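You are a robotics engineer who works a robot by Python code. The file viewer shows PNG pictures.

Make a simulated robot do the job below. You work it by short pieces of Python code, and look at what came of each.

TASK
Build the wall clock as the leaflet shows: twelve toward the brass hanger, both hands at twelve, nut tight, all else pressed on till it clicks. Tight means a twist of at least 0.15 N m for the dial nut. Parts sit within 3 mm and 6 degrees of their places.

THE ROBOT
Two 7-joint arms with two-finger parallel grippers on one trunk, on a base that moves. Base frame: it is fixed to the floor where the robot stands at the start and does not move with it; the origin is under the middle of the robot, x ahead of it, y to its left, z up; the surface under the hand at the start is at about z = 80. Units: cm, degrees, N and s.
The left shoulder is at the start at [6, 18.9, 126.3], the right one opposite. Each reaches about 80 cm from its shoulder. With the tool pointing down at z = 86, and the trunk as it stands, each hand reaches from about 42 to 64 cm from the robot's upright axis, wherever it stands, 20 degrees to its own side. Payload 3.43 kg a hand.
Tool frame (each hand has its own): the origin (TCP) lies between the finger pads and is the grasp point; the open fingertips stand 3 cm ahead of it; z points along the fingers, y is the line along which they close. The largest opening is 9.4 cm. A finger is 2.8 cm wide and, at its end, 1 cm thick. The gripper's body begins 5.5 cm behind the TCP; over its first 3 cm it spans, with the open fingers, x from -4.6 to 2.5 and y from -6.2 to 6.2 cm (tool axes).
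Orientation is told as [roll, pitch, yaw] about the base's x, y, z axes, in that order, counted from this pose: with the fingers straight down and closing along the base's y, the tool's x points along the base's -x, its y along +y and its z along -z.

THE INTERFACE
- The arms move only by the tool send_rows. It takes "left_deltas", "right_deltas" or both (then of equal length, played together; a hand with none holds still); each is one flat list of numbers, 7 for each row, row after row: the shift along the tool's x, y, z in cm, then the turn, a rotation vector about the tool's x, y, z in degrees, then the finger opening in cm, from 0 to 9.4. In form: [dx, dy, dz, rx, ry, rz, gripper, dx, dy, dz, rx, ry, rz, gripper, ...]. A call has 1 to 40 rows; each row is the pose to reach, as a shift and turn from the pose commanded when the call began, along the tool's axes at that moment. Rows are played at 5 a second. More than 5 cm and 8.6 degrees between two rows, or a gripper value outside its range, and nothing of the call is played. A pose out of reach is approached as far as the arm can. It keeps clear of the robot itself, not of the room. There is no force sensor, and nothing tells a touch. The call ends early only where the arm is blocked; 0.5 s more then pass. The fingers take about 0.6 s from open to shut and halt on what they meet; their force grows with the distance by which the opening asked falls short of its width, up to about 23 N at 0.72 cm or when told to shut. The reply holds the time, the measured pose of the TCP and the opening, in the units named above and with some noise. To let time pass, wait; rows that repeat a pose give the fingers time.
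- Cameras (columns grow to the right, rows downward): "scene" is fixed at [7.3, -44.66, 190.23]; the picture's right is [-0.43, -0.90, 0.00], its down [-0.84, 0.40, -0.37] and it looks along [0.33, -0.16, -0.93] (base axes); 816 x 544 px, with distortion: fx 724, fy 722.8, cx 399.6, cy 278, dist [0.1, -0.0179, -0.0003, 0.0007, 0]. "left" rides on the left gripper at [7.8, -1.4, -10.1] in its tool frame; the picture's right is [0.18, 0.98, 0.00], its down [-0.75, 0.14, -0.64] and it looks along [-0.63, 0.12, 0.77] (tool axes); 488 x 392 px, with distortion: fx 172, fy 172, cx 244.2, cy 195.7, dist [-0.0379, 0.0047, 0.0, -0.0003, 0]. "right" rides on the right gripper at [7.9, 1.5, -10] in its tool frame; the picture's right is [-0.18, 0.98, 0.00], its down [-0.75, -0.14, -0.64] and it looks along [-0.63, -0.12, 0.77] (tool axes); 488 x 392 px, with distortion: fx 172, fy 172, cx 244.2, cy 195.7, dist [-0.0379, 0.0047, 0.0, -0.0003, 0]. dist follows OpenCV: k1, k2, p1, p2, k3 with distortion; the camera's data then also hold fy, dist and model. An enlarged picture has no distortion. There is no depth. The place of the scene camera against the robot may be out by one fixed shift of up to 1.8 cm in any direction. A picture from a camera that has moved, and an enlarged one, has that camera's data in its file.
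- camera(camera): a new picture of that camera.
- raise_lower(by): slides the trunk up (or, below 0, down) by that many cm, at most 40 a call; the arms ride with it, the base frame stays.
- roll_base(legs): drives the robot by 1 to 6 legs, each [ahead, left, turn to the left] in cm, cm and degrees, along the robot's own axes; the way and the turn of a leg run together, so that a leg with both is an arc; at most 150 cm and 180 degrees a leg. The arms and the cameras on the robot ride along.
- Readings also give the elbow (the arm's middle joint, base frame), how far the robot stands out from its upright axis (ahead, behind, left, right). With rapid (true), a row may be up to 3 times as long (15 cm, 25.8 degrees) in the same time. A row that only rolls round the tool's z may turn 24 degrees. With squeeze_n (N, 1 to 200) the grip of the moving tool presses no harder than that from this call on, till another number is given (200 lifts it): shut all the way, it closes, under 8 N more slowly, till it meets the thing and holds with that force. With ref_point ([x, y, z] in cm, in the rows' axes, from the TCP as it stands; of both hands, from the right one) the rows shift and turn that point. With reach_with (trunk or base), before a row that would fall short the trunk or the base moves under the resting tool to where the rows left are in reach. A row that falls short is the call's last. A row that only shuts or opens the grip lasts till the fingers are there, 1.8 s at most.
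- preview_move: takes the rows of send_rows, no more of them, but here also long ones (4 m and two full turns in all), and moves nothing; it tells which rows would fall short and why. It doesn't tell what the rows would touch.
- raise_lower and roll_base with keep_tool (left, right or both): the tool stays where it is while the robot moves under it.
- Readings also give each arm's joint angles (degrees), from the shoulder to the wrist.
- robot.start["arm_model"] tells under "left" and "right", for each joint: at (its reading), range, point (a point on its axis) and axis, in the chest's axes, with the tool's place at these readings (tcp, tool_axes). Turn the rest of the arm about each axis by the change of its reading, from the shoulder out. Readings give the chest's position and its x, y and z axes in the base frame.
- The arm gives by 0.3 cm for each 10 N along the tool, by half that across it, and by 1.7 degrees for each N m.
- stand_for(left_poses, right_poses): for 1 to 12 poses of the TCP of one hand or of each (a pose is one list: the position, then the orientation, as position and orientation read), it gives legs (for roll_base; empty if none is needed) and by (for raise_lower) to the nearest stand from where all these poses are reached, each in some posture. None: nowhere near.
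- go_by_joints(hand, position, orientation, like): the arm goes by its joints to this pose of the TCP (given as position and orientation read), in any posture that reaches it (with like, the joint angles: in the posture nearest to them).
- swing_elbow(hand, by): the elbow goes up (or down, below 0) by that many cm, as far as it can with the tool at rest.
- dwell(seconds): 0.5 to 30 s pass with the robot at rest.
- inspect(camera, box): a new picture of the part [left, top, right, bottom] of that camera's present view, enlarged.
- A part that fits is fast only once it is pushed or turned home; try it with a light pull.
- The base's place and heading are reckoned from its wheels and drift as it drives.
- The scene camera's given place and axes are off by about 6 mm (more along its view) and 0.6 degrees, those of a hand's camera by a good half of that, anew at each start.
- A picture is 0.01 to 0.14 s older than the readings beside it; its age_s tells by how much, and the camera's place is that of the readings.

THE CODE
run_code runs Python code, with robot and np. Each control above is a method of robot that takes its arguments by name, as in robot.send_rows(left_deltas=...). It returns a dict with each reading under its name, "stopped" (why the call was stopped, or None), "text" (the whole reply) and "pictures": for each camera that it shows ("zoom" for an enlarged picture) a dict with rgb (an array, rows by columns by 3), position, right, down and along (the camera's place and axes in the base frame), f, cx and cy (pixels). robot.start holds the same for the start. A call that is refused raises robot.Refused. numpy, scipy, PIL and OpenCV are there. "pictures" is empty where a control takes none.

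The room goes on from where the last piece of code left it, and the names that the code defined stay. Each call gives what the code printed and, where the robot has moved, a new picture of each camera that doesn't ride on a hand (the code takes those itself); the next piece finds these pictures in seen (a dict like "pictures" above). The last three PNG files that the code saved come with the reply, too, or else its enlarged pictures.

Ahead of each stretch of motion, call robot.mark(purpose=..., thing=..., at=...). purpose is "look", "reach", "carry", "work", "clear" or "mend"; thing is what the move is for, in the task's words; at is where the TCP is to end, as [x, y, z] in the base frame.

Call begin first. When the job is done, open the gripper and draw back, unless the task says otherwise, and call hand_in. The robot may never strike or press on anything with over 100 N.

Request:
begin()

```text
The code runs in /workdir/runs/start0.
time: 0.0
left_position: [33.97, -6.92, 107.99]
left_orientation: [0.1, 0.0, -0.1]
left_opening: 9.39
left_joint angles: [-41.1, 30.3, 10.8, 107.7, 0.7, 31.1, 40.6]
left_elbow: [21.82, 5.03, 149.67]
right_position: [17.16, -52.98, 107.17]
right_orientation: [0.1, -0.1, 0.1]
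right_opening: 9.38
right_joint angles: [70.7, 16.3, 31.8, 101.7, -0.5, 29.9, -70.2]
right_elbow: [12.25, -36.29, 149.8]
trunk travel left (down, up): [-83.5, 15.5]
robot x, y, heading: [0.13, 0.15, 0.1]
stands out: [39.6, 23.1, 27.3, 59.1]
chest position: [-0.64, -0.95, 126.36]
chest axes: [[1.0, 0.0, 0.0044], [0.0, 1.0, 0.0067], [-0.0044, -0.0067, 1.0]]
at 0 s; pictures: scene
```

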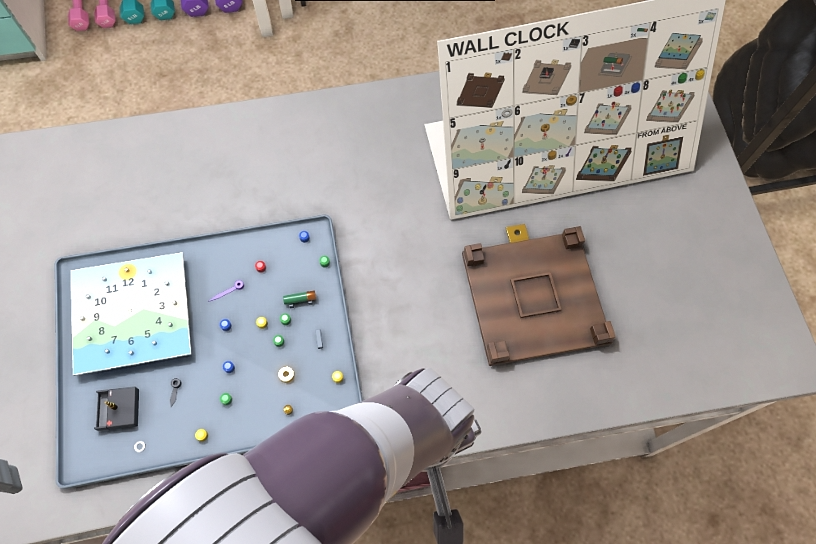

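```python
from PIL import Image
import os
print(os.getcwd())
print(robot.start.keys())
print(robot.start['arm_model'])
def save(p,name):
    Image.fromarray(np.asarray(p['rgb']).astype(np.uint8)).save(name)
r=robot.inspect(camera='scene',box=[430,0,730,225])
print(r['text']); print({k:v for k,v in r['pictures']['zoom'].items() if k!='rgb'}, r['pictures']['zoom']['rgb'].shape)
save(r['pictures']['zoom'],'leaf.png')
```

```text
/workdir/runs/start0
dict_keys(['stopped', 'text', 'time', 'left_position', 'left_orientation', 'left_opening', 'left_joint angles', 'left_elbow', 'right_position', 'right_orientation', 'right_opening', 'right_joint angles', 'right_elbow', 'trunk travel left (down, up)', 'robot x, y, heading', 'stands out', 'chest position', 'chest axes', 'pictures', 'arm_model'])
{'left': {'at': [-41.13, 30.31, 10.85, 107.68, 0.67, 31.08, 40.57], 'range': [[-129.0, 129.0], [-18.0, 155.0], [-26.0, 95.0], [2.0, 147.0], [-164.0, 164.0], [-115.0, 55.0], [-172.0, 172.0]], 'point': [[6.51, 19.66, -10.19], [6.55, 19.73, -0.19], [12.64, 14.55, 13.52], [22.52, 6.02, 23.21], [28.11, 1.09, 17.6], [35.21, -5.28, 1.88], [35.16, -5.36, -5.12]], 'axis': [[0.0044, 0.0067, 1.0], [0.6578, 0.7532, -0.0079], [0.6578, 0.7532, -0.0079], [0.6578, 0.7532, -0.0079], [-0.3861, 0.3462, 0.8551], [0.6502, 0.7596, -0.014], [0.0071, 0.0123, 0.9999]], 'slides': [False, False, False, False, False, False, False], 'tcp': [35.06, -5.53, -18.62], 'tool_axes': [[-1.0, -0.0002, 0.0071], [-0.0003, 0.9999, -0.0123], [-0.0071, -0.0123, -0.9999]]}, 'right': {'at': [70.67, 16.34, 31.77, 101.73, -0.51, 29.9, -70.24], 'range': [[-129.0, 129.0], [-18.0, 155.0], [-26.0, 95.0], [2.0, 147.0], [-164.0, 164.0], [-115.0, 55.0], [-172.0, 172.0]], 'point': [[6.51, -18.1, -9.94], [6.55, -18.04, 0.06], [8.1, -22.15, 15.32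], [12.81, -35.43, 23.4], [15.22, -42.41, 17.7], [18.2, -51.23, 1.84], [18.15, -51.32, -5.16]], 'axis': [[-0.0044, -0.0067, -1.0], [0.9436, 0.3309, -0.0063], [0.9436, 0.3309, -0.0063], [0.9436, 0.3309, -0.0063], [0.1625, -0.4798, -0.8622], [0.941, 0.3381, -0.0108], [-0.0071, -0.0123, -0.9999]], 'slides': [False, False, False, False, False, False, False], 'tcp': [18.06, -51.48, -18.66], 'tool_axes': [[-1.0, 0.0, 0.0071], [-0.0001, 0.9999, -0.0123], [-0.0071, -0.0123, -0.9999]]}}
2.44 times; it has an f, cx and cy of its own
{'position': array([  7.3 , -44.66, 190.23]), 'right': array([-0.426 , -0.9047,  0.    ]), 'down': array([-0.8409,  0.396 , -0.3689]), 'along': array([ 0.3338, -0.1572, -0.9295]), 'f': 1766.7, 'cx': -23.5, 'cy': 668.6, 'age_s': 0.114} (542, 816, 3)
at 0 s; pictures: leaf.png
```

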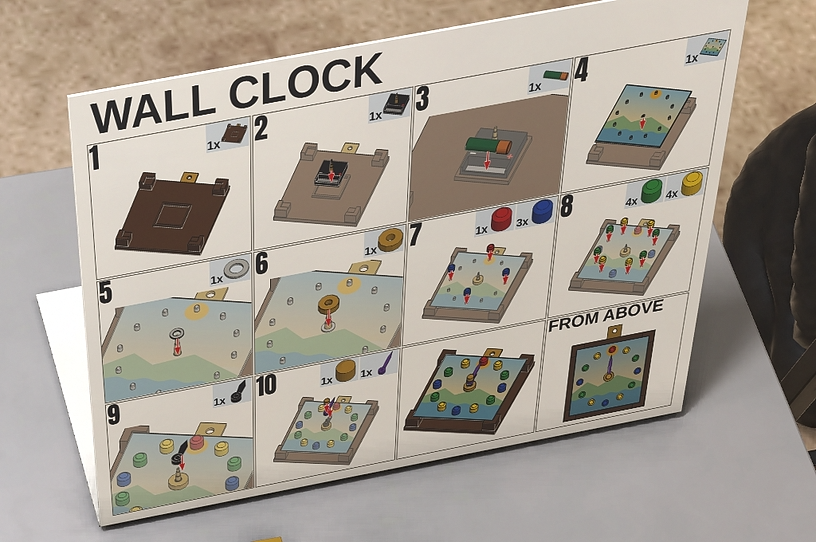

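```python
def zoom(box,name=None,cam='scene'):
    r=robot.inspect(camera=cam,box=box)
    p=r['pictures']['zoom']
    if name: save(p,name)
    return p
z1=zoom([445,35,585,128],'a.png')
z2=zoom([575,10,720,107],'b.png')
z3=zoom([448,100,588,193],'c.png')
```

```text
at 0 s; pictures: a.png, b.png, c.png
```

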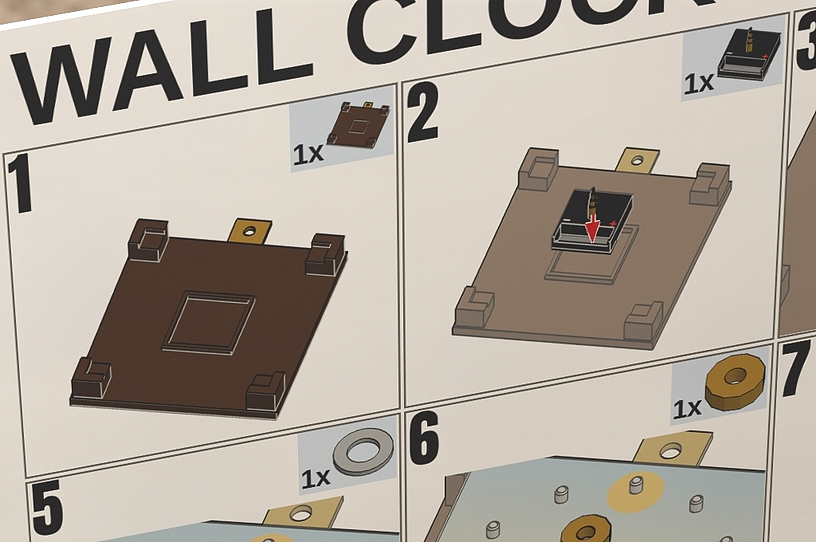

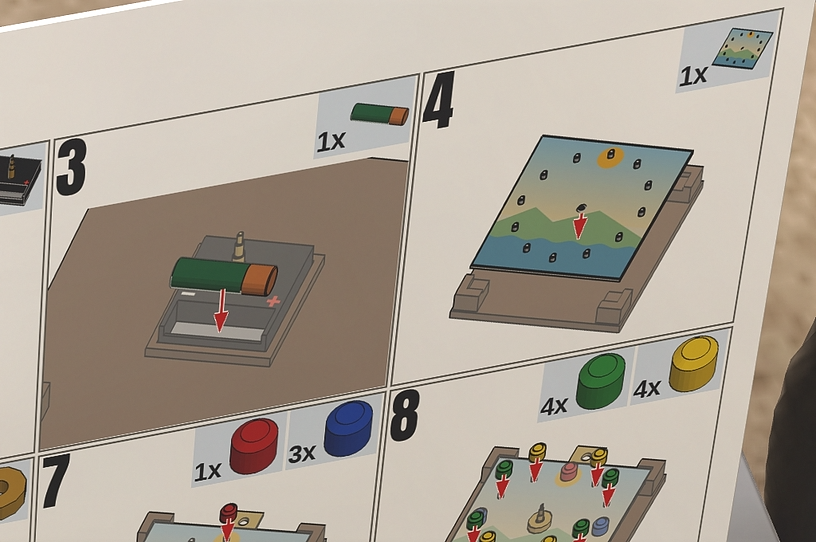

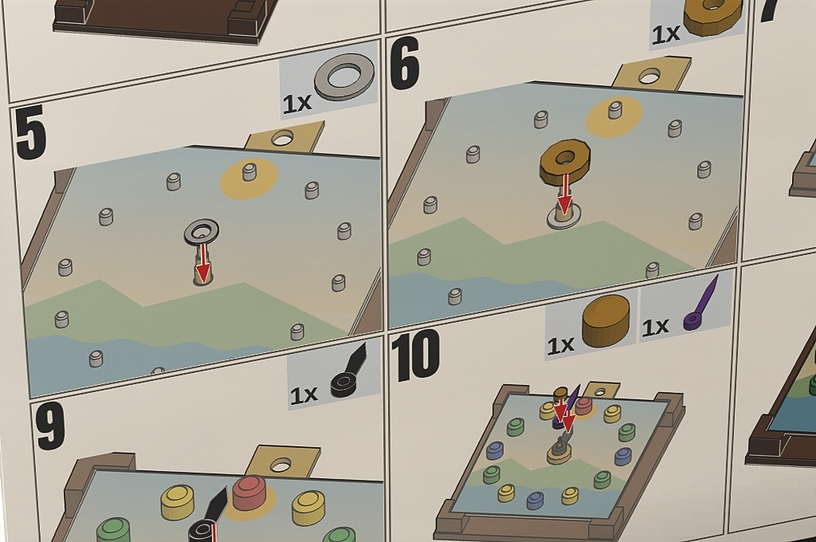

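```python
z1=zoom([572,62,712,155],'a.png')
z2=zoom([448,140,588,225],'b.png')
z3=zoom([572,115,708,200],'c.png')
```

```text
at 0 s; pictures: a.png, b.png, c.png
```

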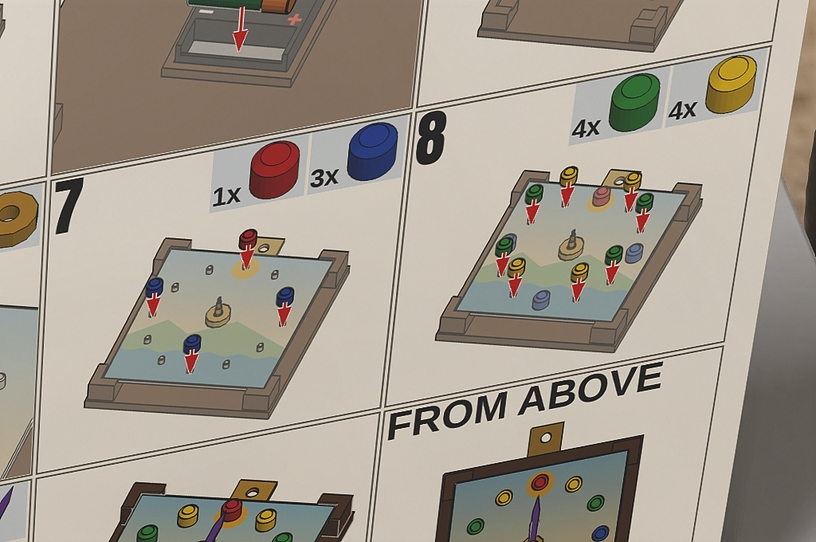

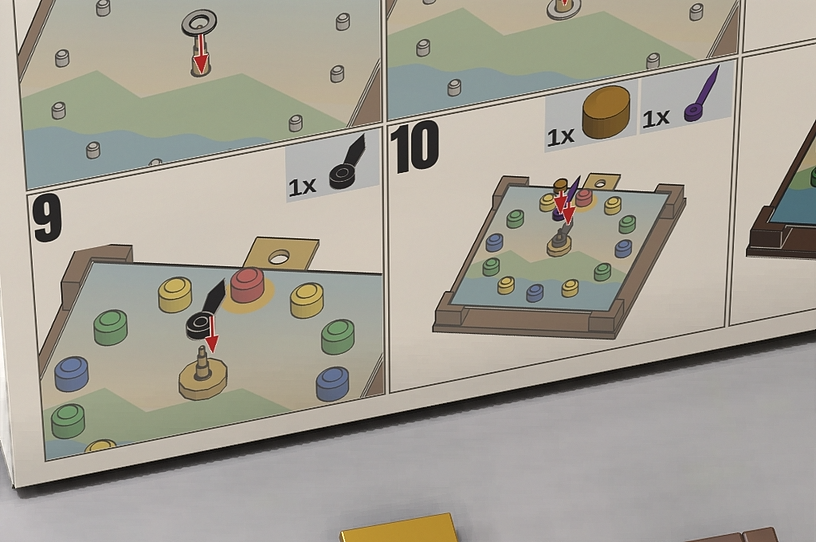

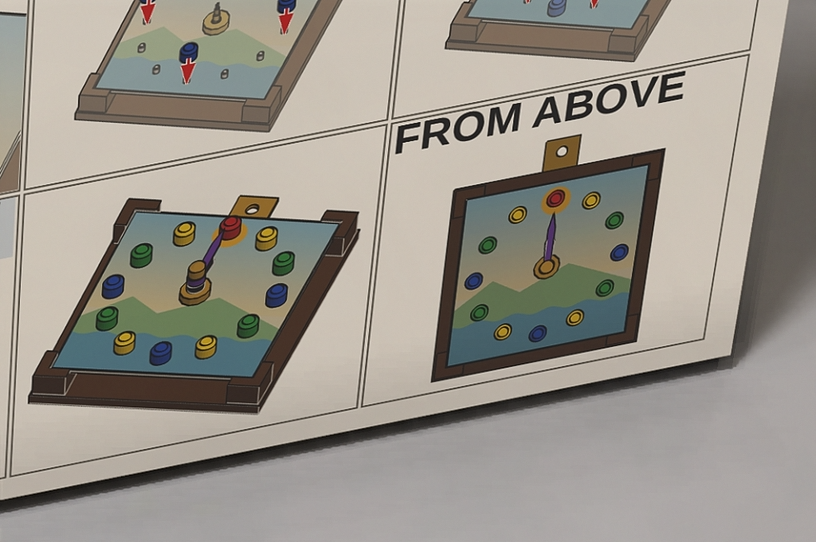

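```python
z1=zoom([50,205,370,495],'a.png')
z2=zoom([440,215,640,375],'b.png')
z3=zoom([80,365,216,460],'c.png')
```

```text
at 0 s; pictures: a.png, b.png, c.png
```

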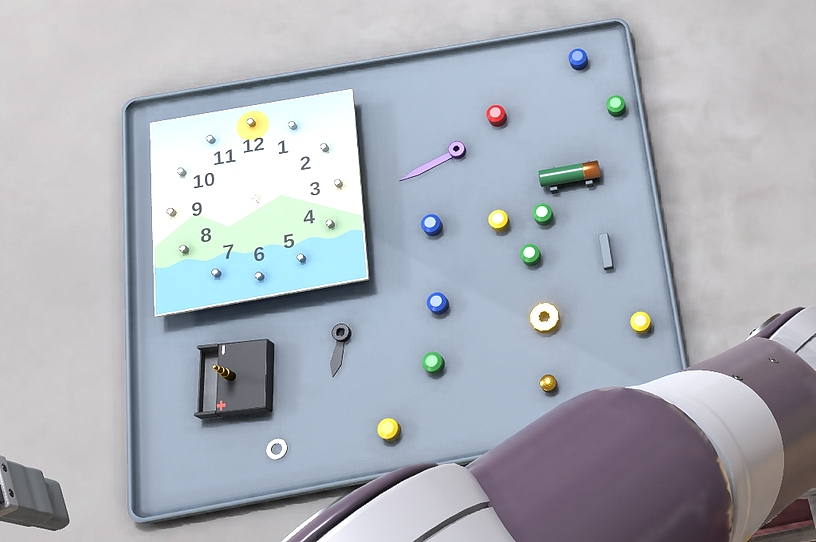

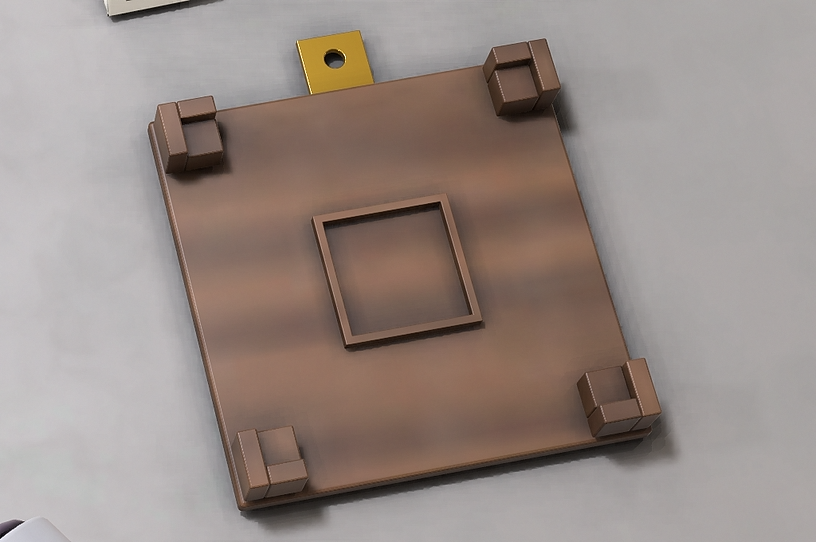

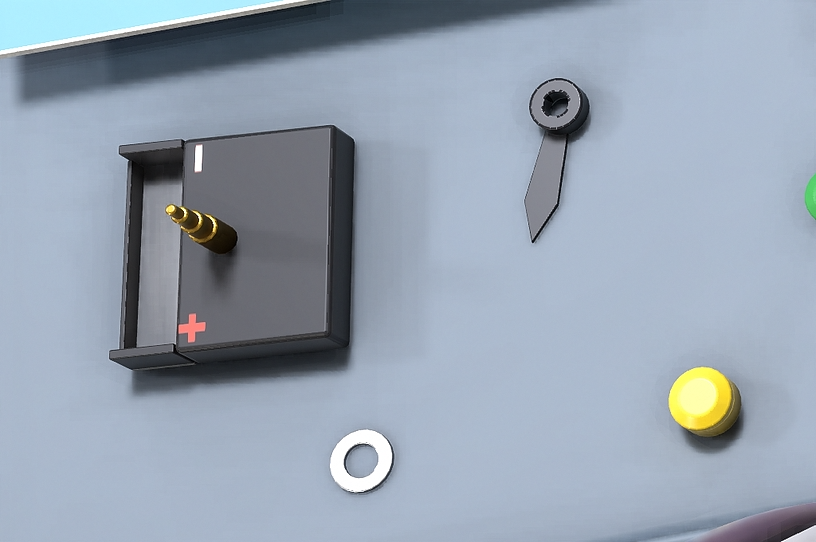

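```python
z1=zoom([200,225,340,318],'a.png')
z2=zoom([210,300,350,393],'b.png')
z3=zoom([190,355,350,455],'c.png')
```

```text
at 0 s; pictures: a.png, b.png, c.png
```

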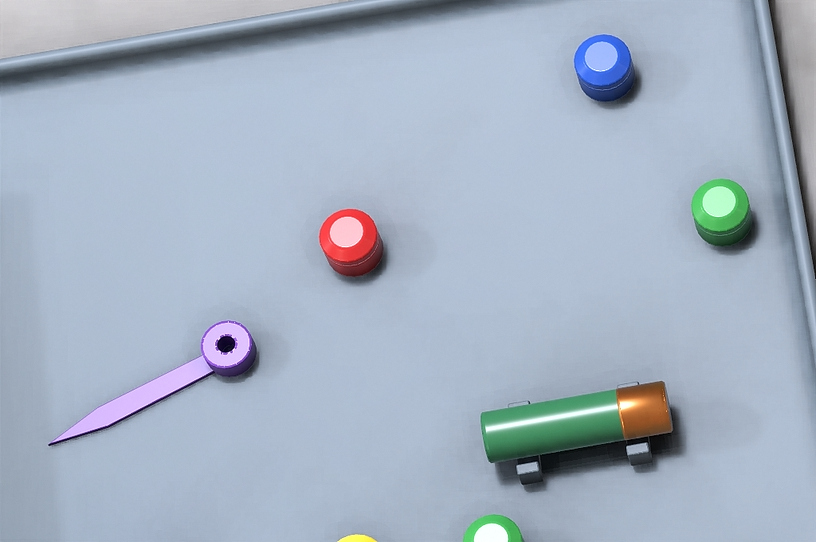

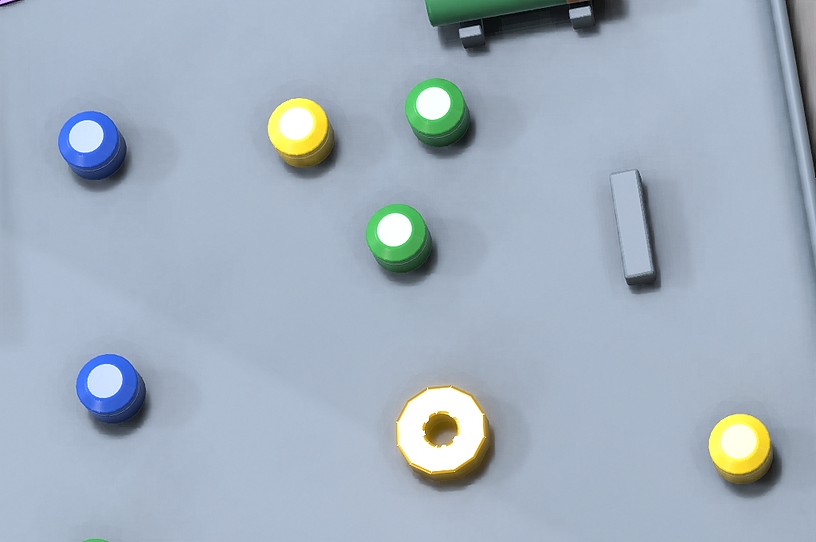

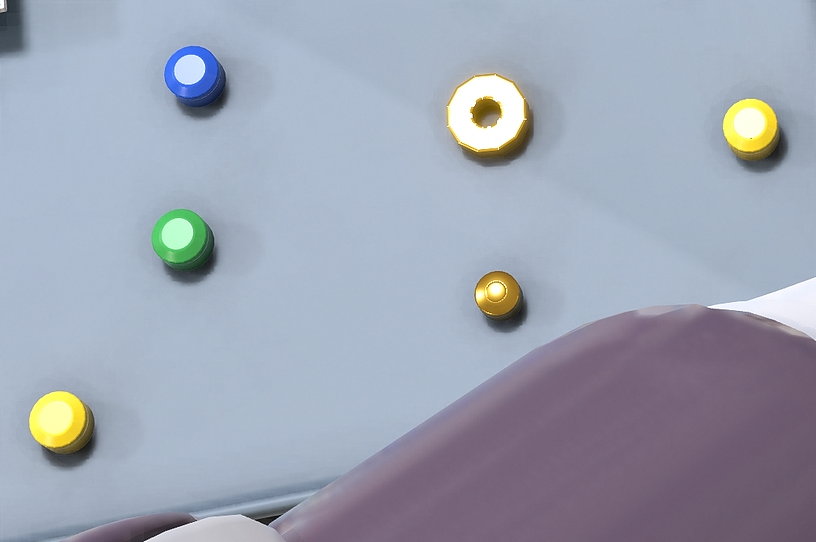

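```python
z1=zoom([40,245,230,380],'a.png')
pl=robot.camera(camera='left')['pictures']['left']; save(pl,'b.png')
pr=robot.camera(camera='right')['pictures']['right']; save(pr,'c.png')
print({k:v for k,v in pl.items() if k!='rgb'})
print({k:v for k,v in pr.items() if k!='rgb'})
print({k:v for k,v in robot.start['pictures']['scene'].items() if k!='rgb'})
```

```text
{'position': array([ 26.31,  -8.41, 117.95]), 'right': array([-1.849e-01,  9.828e-01, -1.000e-04]), 'down': array([0.752 , 0.1415, 0.6438]), 'along': array([ 0.6328,  0.119 , -0.7651]), 'f': 172.0, 'cx': 244.2, 'cy': 195.7, 'fy': 172.0, 'dist': array([-0.0379,  0.0047,  0.    , -0.0003,  0.    ]), 'model': 'radial', 'age_s': 0.048}
{'position': array([  9.2 , -51.46, 117.06]), 'right': array([0.1849, 0.9827, 0.0011]), 'down': array([ 0.7531, -0.1424,  0.6423]), 'along': array([ 0.6314, -0.1179, -0.7664]), 'f': 172.0, 'cx': 244.2, 'cy': 195.7, 'fy': 172.0, 'dist': array([-0.0379,  0.0047,  0.    , -0.0003,  0.    ]), 'model': 'radial', 'age_s': 0.039}
{'position': array([  7.3 , -44.66, 190.23]), 'right': array([-0.426 , -0.9047,  0.    ]), 'down': array([-0.8409,  0.396 , -0.3689]), 'along': array([ 0.3338, -0.1572, -0.9295]), 'f': 724.0, 'cx': 399.6, 'cy': 278.0, 'fy': 722.8, 'dist': array([ 0.1   , -0.0179, -0.0003,  0.0007,  0.    ]), 'model': 'radial', 'age_s': 0.114}
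at 0 s; pictures: a.png, b.png, c.png
```

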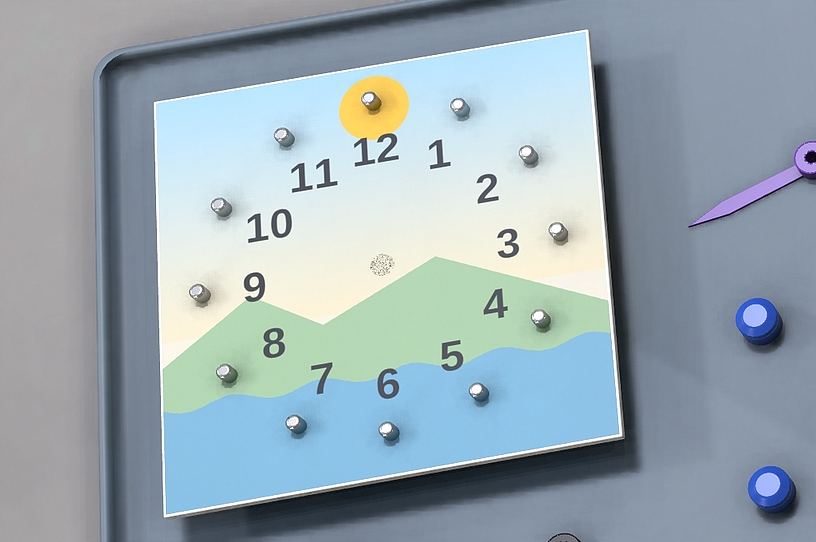

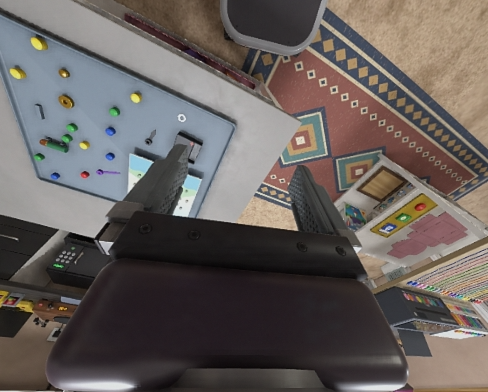

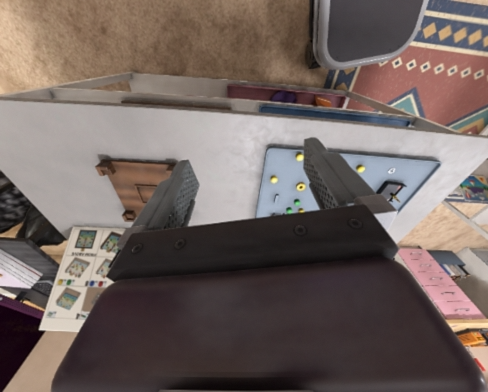

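```python
import cv2, pickle, time
from scipy.spatial.transform import Rotation as Rot
from scipy.optimize import least_squares
np.set_printoptions(precision=3,suppress=True,linewidth=160)
def camR(p): return np.array([p['right'],p['down'],p['along']]).T
def ray(p,uv):
    uv=np.atleast_2d(np.array(uv,float))
    fx=p['f']; fy=p.get('fy',fx)
    if 'dist' in p and p['dist'] is not None:
        K=np.array([[fx,0,p['cx']],[0,fy,p['cy']],[0,0,1]])
        n=cv2.undistortPointsIter(uv.reshape(-1,1,2),K,np.array(p['dist'],float),None,None,(3,50,1e-9)).reshape(-1,2)
    else:
        n=(uv-[p['cx'],p['cy']])/[fx,fy]
    d=np.c_[n,np.ones(len(n))]@camR(p).T
    return d/np.linalg.norm(d,axis=1,keepdims=True)
def onz(p,uv,z):
    d=ray(p,uv); o=np.array(p['position'],float)
    r=o+d*((z-o[2])/d[:,2])[:,None]
    return r[0] if len(r)==1 else r
def proj(p,X):
    X=np.atleast_2d(np.array(X,float))
    c=(X-np.array(p['position']))@np.linalg.inv(camR(p)).T
    fx=p['f']; fy=p.get('fy',fx)
    if 'dist' in p and p['dist'] is not None:
        K=np.array([[fx,0,p['cx']],[0,fy,p['cy']],[0,0,1]])
        uv=cv2.projectPoints(c.reshape(-1,1,3),np.zeros(3),np.zeros(3),K,np.array(p['dist'],float))[0].reshape(-1,2)
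    else:
        uv=c[:,:2]/c[:,2:]*[fx,fy]+[p['cx'],p['cy']]
    return uv[0] if len(uv)==1 else uv
def tri(obs):
    A=np.zeros((3,3));b=np.zeros(3)
    for p,uv in obs:
        d=ray(p,uv)[0]; M=np.eye(3)-np.outer(d,d); A+=M; b+=M@np.array(p['position'])
    X=np.linalg.solve(A,b)
    return X,[np.linalg.norm(np.cross(ray(p,uv)[0],X-np.array(p['position']))) for p,uv in obs]
S0=robot.start['pictures']['scene']
pts={'plateTL':(461,251),'plateTR':(580,231),'plateBL':(490,365),'plateBR':(613,343),'plateC':(535,296),'hanger':(517,233),
'dialTL':(70,270),'dialTR':(183,253),'dialBL':(74,375),'dialBR':(190,355),'dialC':(131,310),'mov':(117,408),'washer':(139,446),'hour':(176,383),'min':(239,285),'batt':(299,298),'nut':(286,374),'topcap':(288,409),
'red':(260,266),'b1':(304,236),'b2':(225,324),'b3':(228,367),'g1':(324,261),'g2':(285,319),'g3':(278,340),'g4':(225,399),'y1':(262,322),'y2':(337,376),'y3':(201,434),'bar':(319,339),
'trayTL':(57,259),'trayTR':(330,215),'trayBL':(59,489),'tblfront1':(480,445),'tblfront2':(815,394),'tblfront0':(0,532),'leafL':(452,219),'leafR':(695,172),'leafTL':(438,40)}
for k,v in pts.items(): print(k,onz(S0,v,81))
for k,a,b in [('washer',(139,446),(182,118)),('y3',(201,434),(136,97.5)),('nut',(286,374),(66.5,101.5)),('red',(260,266),(84.5,175)),('b1',(304,236),(55,176)),('y2',(337,376),(17.5,73))]:
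    print(k,tri([(S0,a),(pl,b)]))
print(onz(pl,(38,43),81))
```

```text
plateTL [ 46.554 -74.316  81.   ]
plateTR [ 41.393 -93.7    81.   ]
plateBL [ 27.476 -69.593  81.   ]
plateBR [ 22.568 -88.472  81.   ]
plateC [ 34.48  -81.422  81.   ]
hanger [ 45.508 -84.175  81.   ]
dialTL [ 70.244 -15.985  81.   ]
dialTR [ 65.561 -33.021  81.   ]
dialBL [ 53.202 -11.818  81.   ]
dialBR [ 48.722 -28.381  81.   ]
dialC [ 59.637 -22.525  81.   ]
mov [ 45.578 -16.075  81.   ]
washer [ 38.8   -17.316  81.   ]
hour [ 45.445 -25.064  81.   ]
min [ 56.44  -39.224  81.   ]
batt [ 50.27  -47.073  81.   ]
nut [ 39.582 -40.57   81.   ]
topcap [ 34.444 -38.851  81.   ]
red [ 58.115 -43.463  81.   ]
b1 [ 60.07  -51.988  81.   ]
b2 [ 51.176 -34.934  81.   ]
b3 [ 44.424 -32.968  81.   ]
g1 [ 54.511 -53.215  81.   ]
g2 [ 47.927 -43.733  81.   ]
g3 [ 45.173 -41.461  81.   ]
g4 [ 39.94  -30.868  81.   ]
y1 [ 49.009 -40.28   81.   ]
y2 [ 35.941 -47.512  81.   ]
y3 [ 36.538 -25.935  81.   ]
bar [ 42.585 -47.307  81.   ]
trayTL [ 72.966 -14.692  81.   ]
trayTR [ 61.813 -57.418  81.   ]
trayBL [37.914 -5.578 81.   ]
tblfront1 [ 17.397 -62.546  81.   ]
tblfront2 [   3.56  -110.886   81.   ]
tblfront0 [35.838  2.912 81.   ]
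leafL [ 52.423 -75.612  81.   ]
leafR [  42.724 -116.531   81.   ]
leafTL [ 86.298 -89.678  81.   ]
washer (array([ 37.77 , -18.136,  84.211]), [np.float64(0.10049632043013042), np.float64(0.10049632043013178)])
y3 (array([ 35.75 , -26.391,  83.637]), [np.float64(0.08018821631959593), np.float64(0.08018821631960353)])
nut (array([ 39.047, -40.63 ,  82.342]), [np.float64(0.13259999529641558), np.float64(0.132599995296424)])
red (array([ 56.905, -43.636,  82.538]), [np.float64(0.473675272775052), np.float64(0.47367527277505794)])
b1 (array([ 58.98 , -52.047,  82.187]), [np.float64(0.4892039328774668), np.float64(0.4892039328774697)])
y2 (array([ 35.495, -47.478,  82.264]), [np.float64(0.11047438078454097), np.float64(0.11047438078453284)])
[ 30.486 -42.638  81.   ]
at 0 s; pictures: none, as the robot has not moved
```

```python
zl=zoom([130,0,380,200],'a.png','left')
zr=zoom([230,0,488,207],'b.png','right')
zf=zoom([100,120,230,224],'c.png','right')
r=robot.camera(camera='right'); print(r.keys()); print(r['text'])
```

```text
dict_keys(['stopped', 'text', 'taken', 'pictures'])
taken
at 0 s; pictures: a.png, b.png, c.png
```

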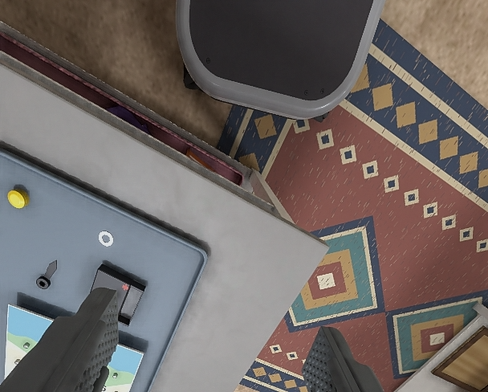

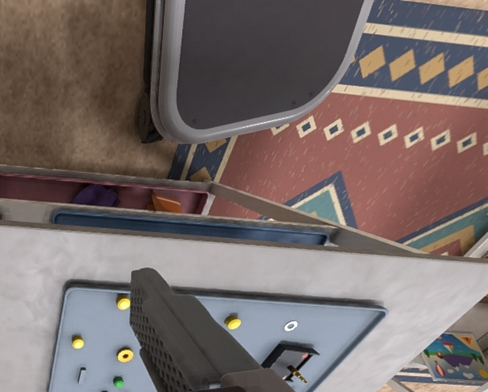

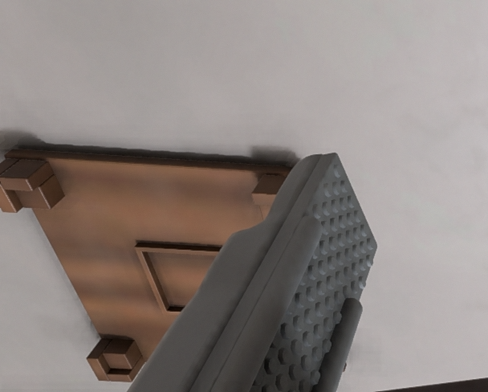

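```python
print(tri([(zl,(211,61)),(zr,(193,122))]))
print(tri([(zl,(321,63)),(zr,(310,94))]))
for h in (25,30,35):
    print(h,onz(zl,[(177,20),(185,65),(205,92),(235,104),(270,112),(310,116),(340,100),(360,70),(380,10)],h))
print('wheel',onz(zl,[(187,88)],5),onz(zr,[(148,140)],5))
print('table corner',onz(zl,(328,246),80),onz(zl,(0,68),80), onz(zr,[(0,225),(488,262)],80))
print('leg foot', tri([(zl,(253,171)),(zr,(212,183))]))
print('fingertip', [ray(zf,u) for u in [(335,153),(377,247)]])
print(robot.stand_for(right_poses=[[45.5,-16,85,0,0,-16],[60,-52,85,0,0,-16],[40,-83,87,0,0,-16],[30.5,-42.6,85,0,0,-16],[55,-28,85,0,0,-16]]))
```

```text
(array([ 17.546, -12.222,  23.689]), [np.float64(0.35969602418987895), np.float64(0.35969602418988433)])
(array([15.643,  8.576, 31.295]), [np.float64(0.8037411448983797), np.float64(0.8037411448983738)])
25 [[ 13.666 -19.74   25.   ]
 [ 19.579 -17.514  25.   ]
 [ 22.901 -12.801  25.   ]
 [ 23.605  -6.008  25.   ]
 [ 23.47    1.95   25.   ]
 [ 22.467  10.969  25.   ]
 [ 18.709  16.462  25.   ]
 [ 13.538  18.608  25.   ]
 [  5.151  18.596  25.   ]]
30 [[ 14.346 -19.131  30.   ]
 [ 19.941 -17.025  30.   ]
 [ 23.085 -12.565  30.   ]
 [ 23.751  -6.137  30.   ]
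 [ 23.623   1.393  30.   ]
 [ 22.674   9.927  30.   ]
 [ 19.118  15.124  30.   ]
 [ 14.225  17.155  30.   ]
 [  6.289  17.143  30.   ]]
35 [[ 15.027 -18.521  35.   ]
 [ 20.303 -16.535  35.   ]
 [ 23.268 -12.329  35.   ]
 [ 23.896  -6.266  35.   ]
 [ 23.776   0.836  35.   ]
 [ 22.881   8.884  35.   ]
 [ 19.527  13.786  35.   ]
 [ 14.912  15.701  35.   ]
 [  7.427  15.691  35.   ]]
wheel [ 22.276 -18.488   5.   ] [ 20.66  -16.625   5.   ]
table corner [35.194  5.654 80.   ] [ 26.661 -27.619  80.   ] [[ 17.821 -56.032  80.   ]
 [ 33.131   2.276  80.   ]]
leg foot (array([35.836,  2.961,  7.196]), [np.float64(0.6912865796755918), np.float64(0.6912865796755915)])
fingertip [array([[ 0.383, -0.382, -0.841]]), array([[ 0.519, -0.353, -0.778]])]
{'stopped': None, 'text': 'legs: [[-7.5, -45.0, 0.0], [0.0, 0.0, 60.0]]\nby: -20.0', 'legs': [[-7.5, -45.0, 0.0], [0.0, 0.0, 60.0]], 'by': -20.0, 'pictures': {}}
at 0 s; pictures: scene
```

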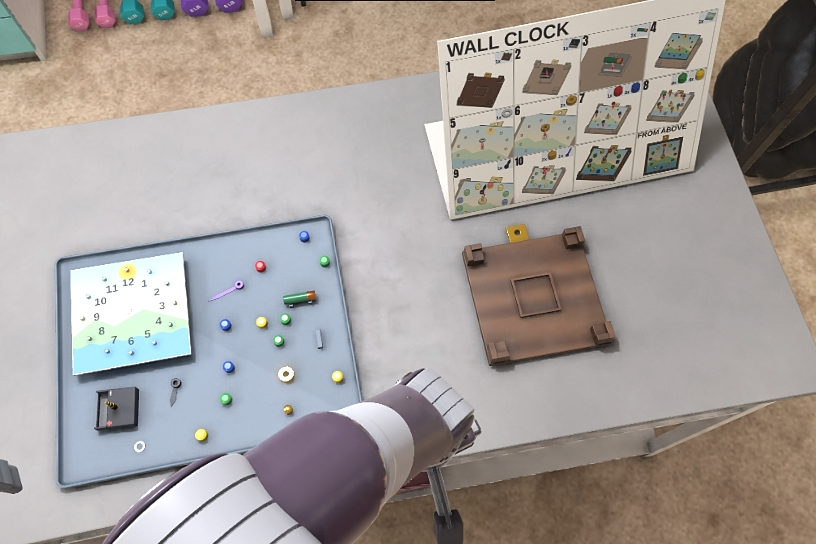

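```python
R0=np.diag([-1.,1.,-1.])
def rpy2R(o): return Rot.from_euler('xyz',o,degrees=True).as_matrix()@R0
def R2rpy(R): return Rot.from_matrix(R@R0.T).as_euler('xyz',degrees=True)
def Rz(a): return Rot.from_euler('z',a,degrees=True).as_matrix()
st=robot.start
def row_from(p0,Rr0,p,R,g):
    return list(Rr0.T@(np.array(p)-p0))+list(Rot.from_matrix(Rr0.T@R).as_rotvec(degrees=True))+[g]
p0=np.array(st['left_position']);Rr0=rpy2R(st['left_orientation'])
sh=np.array([6,18.9])
for dz in (0,8,14):
  for d in (20,24,28,32,50,53,55,57):
    p=[sh[0]+d,sh[1],85+dz]
    r=robot.preview_move(left_deltas=row_from(p0,Rr0,p,rpy2R([0,0,0]),5))
    print(dz,d,r['text'].replace('\n',' | ')[:330])
```

```text
0 20 every row is in reach
0 24 every row is in reach
0 28 every row is in reach
0 32 every row is in reach
0 50 every row is in reach
0 53 every row is in reach
0 55 every row is in reach
0 57 left hand would fall short: row 1 (row 1: joint 6 at its end (1 is at the shoulder); short by 2.6 cm and 0.0 degrees; no clear posture reaches the last pose from here; it does with the base 10.0 cm ahead and 0.0 to the left; it does with the tool turned by [0.0, -30.0, 0.0] degrees about the base axes; with reach_with the robot 
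8 20 every row is in reach
8 24 every row is in reach
8 28 every row is in reach
8 32 every row is in reach
8 50 every row is in reach
8 53 every row is in reach
8 55 every row is in reach
8 57 left hand would fall short: row 1 (row 1: joint 6 at its end (1 is at the shoulder); short by 1.2 cm and 0.0 degrees; no clear posture reaches the last pose from here; it does with the base 10.0 cm ahead and 0.0 to the left; it does with the tool turned by [0.0, -15.0, 0.0] degrees about the base axes; with reach_with the robot 
14 20 every row is in reach
14 24 every row is in reach
14 28 every row is in reach
14 32 every row is in reach
14 50 every row is in reach
14 53 every row is in reach
14 55 every row is in reach
14 57 left hand would fall short: row 1 (row 1: joint 6 at its end (1 is at the shoulder); short by 2.0 cm and 0.0 degrees; no clear posture reaches the last pose from here; it does with the base 10.0 cm ahead and 0.0 to the left; it does with the tool turned by [11.0, -11.0, 0.0] degrees about the base axes; with reach_with the robot
at 0 s; pictures: scene
```

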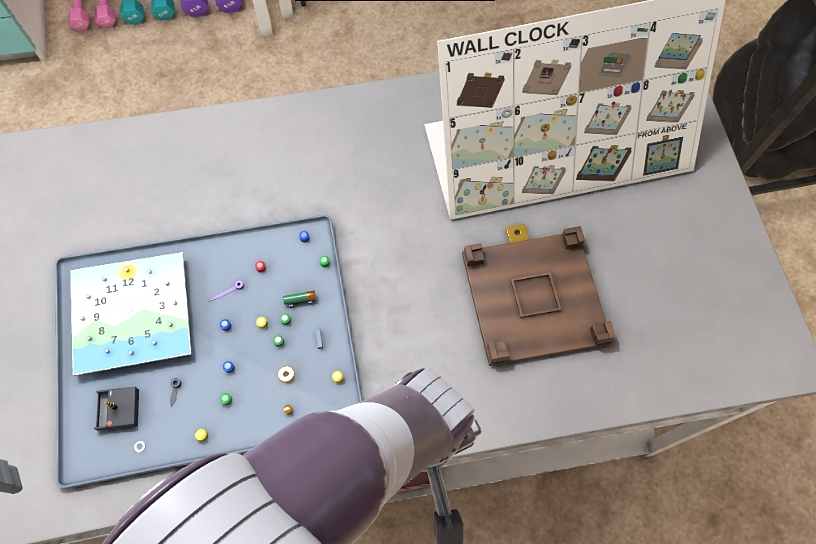

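```python
def zc(c,cam='scene',k=6,name=None):
    W,H=(816,544) if cam=='scene' else (488,392)
    w,h=W/k,H/k
    x0=min(max(c[0]-w/2,0),W-w); y0=min(max(c[1]-h/2,0),H-h)
    return zoom([int(round(x0)),int(round(y0)),int(round(x0+w)),int(round(y0+h))],name,cam)
T0={}
for k,c in {'dialTL':(100,285),'dialTR':(160,285),'dialBL':(100,345),'dialBR':(160,345),'dialC':(131,310),'mov':(140,412),'capsA':(272,272),'capsB':(280,345),'capsC':(260,405),
            'plTL':(500,260),'plTR':(560,255),'plBL':(510,335),'plBR':(575,325),'plC':(535,296)}.items():
    T0[k]=zc(c)
L0={}
for k,c in {'dial':(150,180),'mov':(175,135),'caps1':(45,65),'caps2':(65,145),'caps3':(115,115)}.items():
    L0[k]=zc(c,'left')
R0z={}
for k,c in {'mov':(385,190),'caps':(295,185),'plate':(135,190)}.items():
    R0z[k]=zc(c,'right',5)
def montage(ps,name,cols=2,scale=1.0):
    ims=[np.asarray(p['rgb'] if isinstance(p,dict) else p).astype(np.uint8) for p in ps]
    h=max(i.shape[0] for i in ims); w=max(i.shape[1] for i in ims)
    rows=(len(ims)+cols-1)//cols
    M=np.zeros((rows*h,cols*w,3),np.uint8)
    for n,i in enumerate(ims): M[(n//cols)*h:(n//cols)*h+i.shape[0],(n%cols)*w:(n%cols)*w+i.shape[1]]=i
    if scale!=1: M=cv2.resize(M,None,fx=scale,fy=scale,interpolation=cv2.INTER_CUBIC)
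    Image.fromarray(M).save(name)
montage([L0['dial'],L0['mov'],L0['caps1'],L0['caps2']],'a.png')
montage([R0z['mov'],R0z['caps'],R0z['plate'],L0['caps3']],'b.png')
save(T0['dialC'],'c.png')
print(T0['dialC']['f'],L0['dial']['f'])
```

```text
4388.8 985.0
at 0 s; pictures: a.png, b.png, c.png
```

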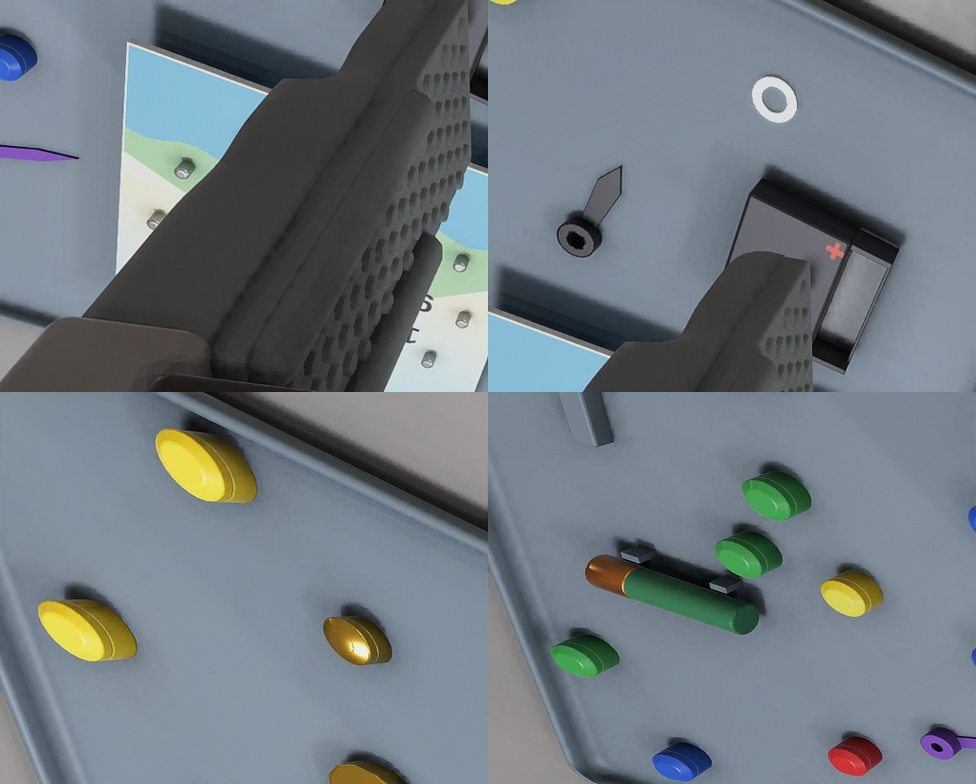

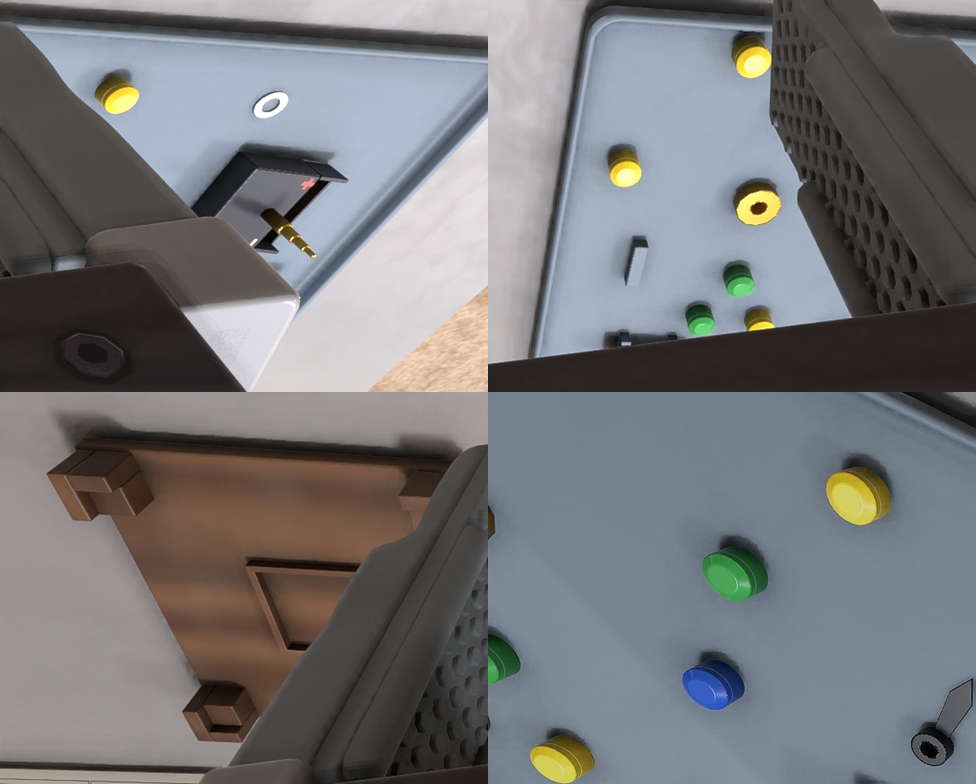

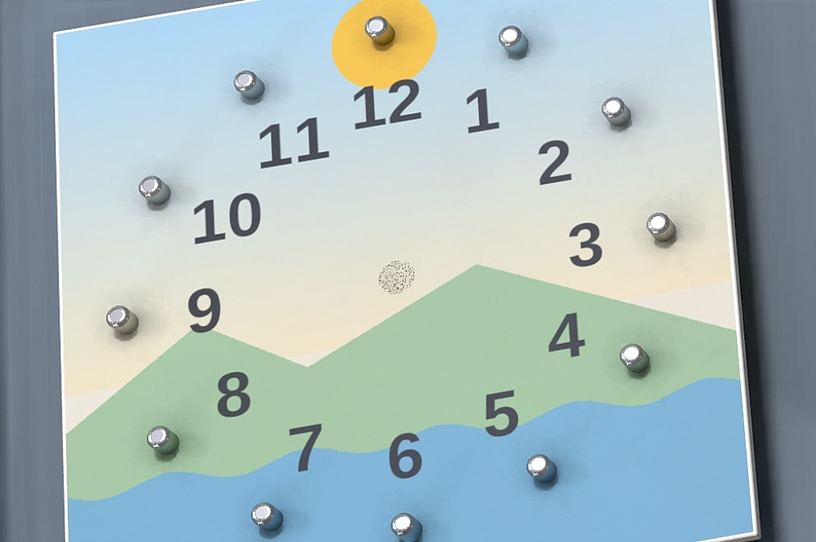

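```python
montage([T0['mov'],T0['capsC'],T0['capsB'],T0['capsA']],'a.png')
montage([T0['plTL'],T0['plTR'],T0['plBL'],T0['plBR']],'b.png')
montage([T0['dialTL'],T0['dialTR'],T0['dialBL'],T0['dialBR']],'c.png')
print('washer',tri([(L0['mov'],(774.5-488,98.5)),(R0z['mov'],(270.5,104.5))]))
print('y3top',tri([(L0['caps3'],(855-488,499-392)),(R0z['mov'],(121,99))]))
print('y2top',tri([(L0['caps1'],(70,630-392)),(R0z['caps'],(626-488,174))]))
print('plus',tri([(L0['mov'],(835-488,251)),(R0z['mov'],(308,185))]))
```

```text
washer (array([ 38.401, -19.008,  80.725]), [np.float64(0.398559799868328), np.float64(0.3985597998683334)])
y3top (array([ 36.031, -27.416,  81.429]), [np.float64(0.392046337197542), np.float64(0.3920463371975484)])
y2top (array([ 35.453, -48.68 ,  81.344]), [np.float64(0.32880021011160165), np.float64(0.32880021011160165)])
plus (array([ 42.97 , -16.567,  82.441]), [np.float64(0.34667041874328414), np.float64(0.3466704187432771)])
at 0 s; pictures: a.png, b.png, c.png
```

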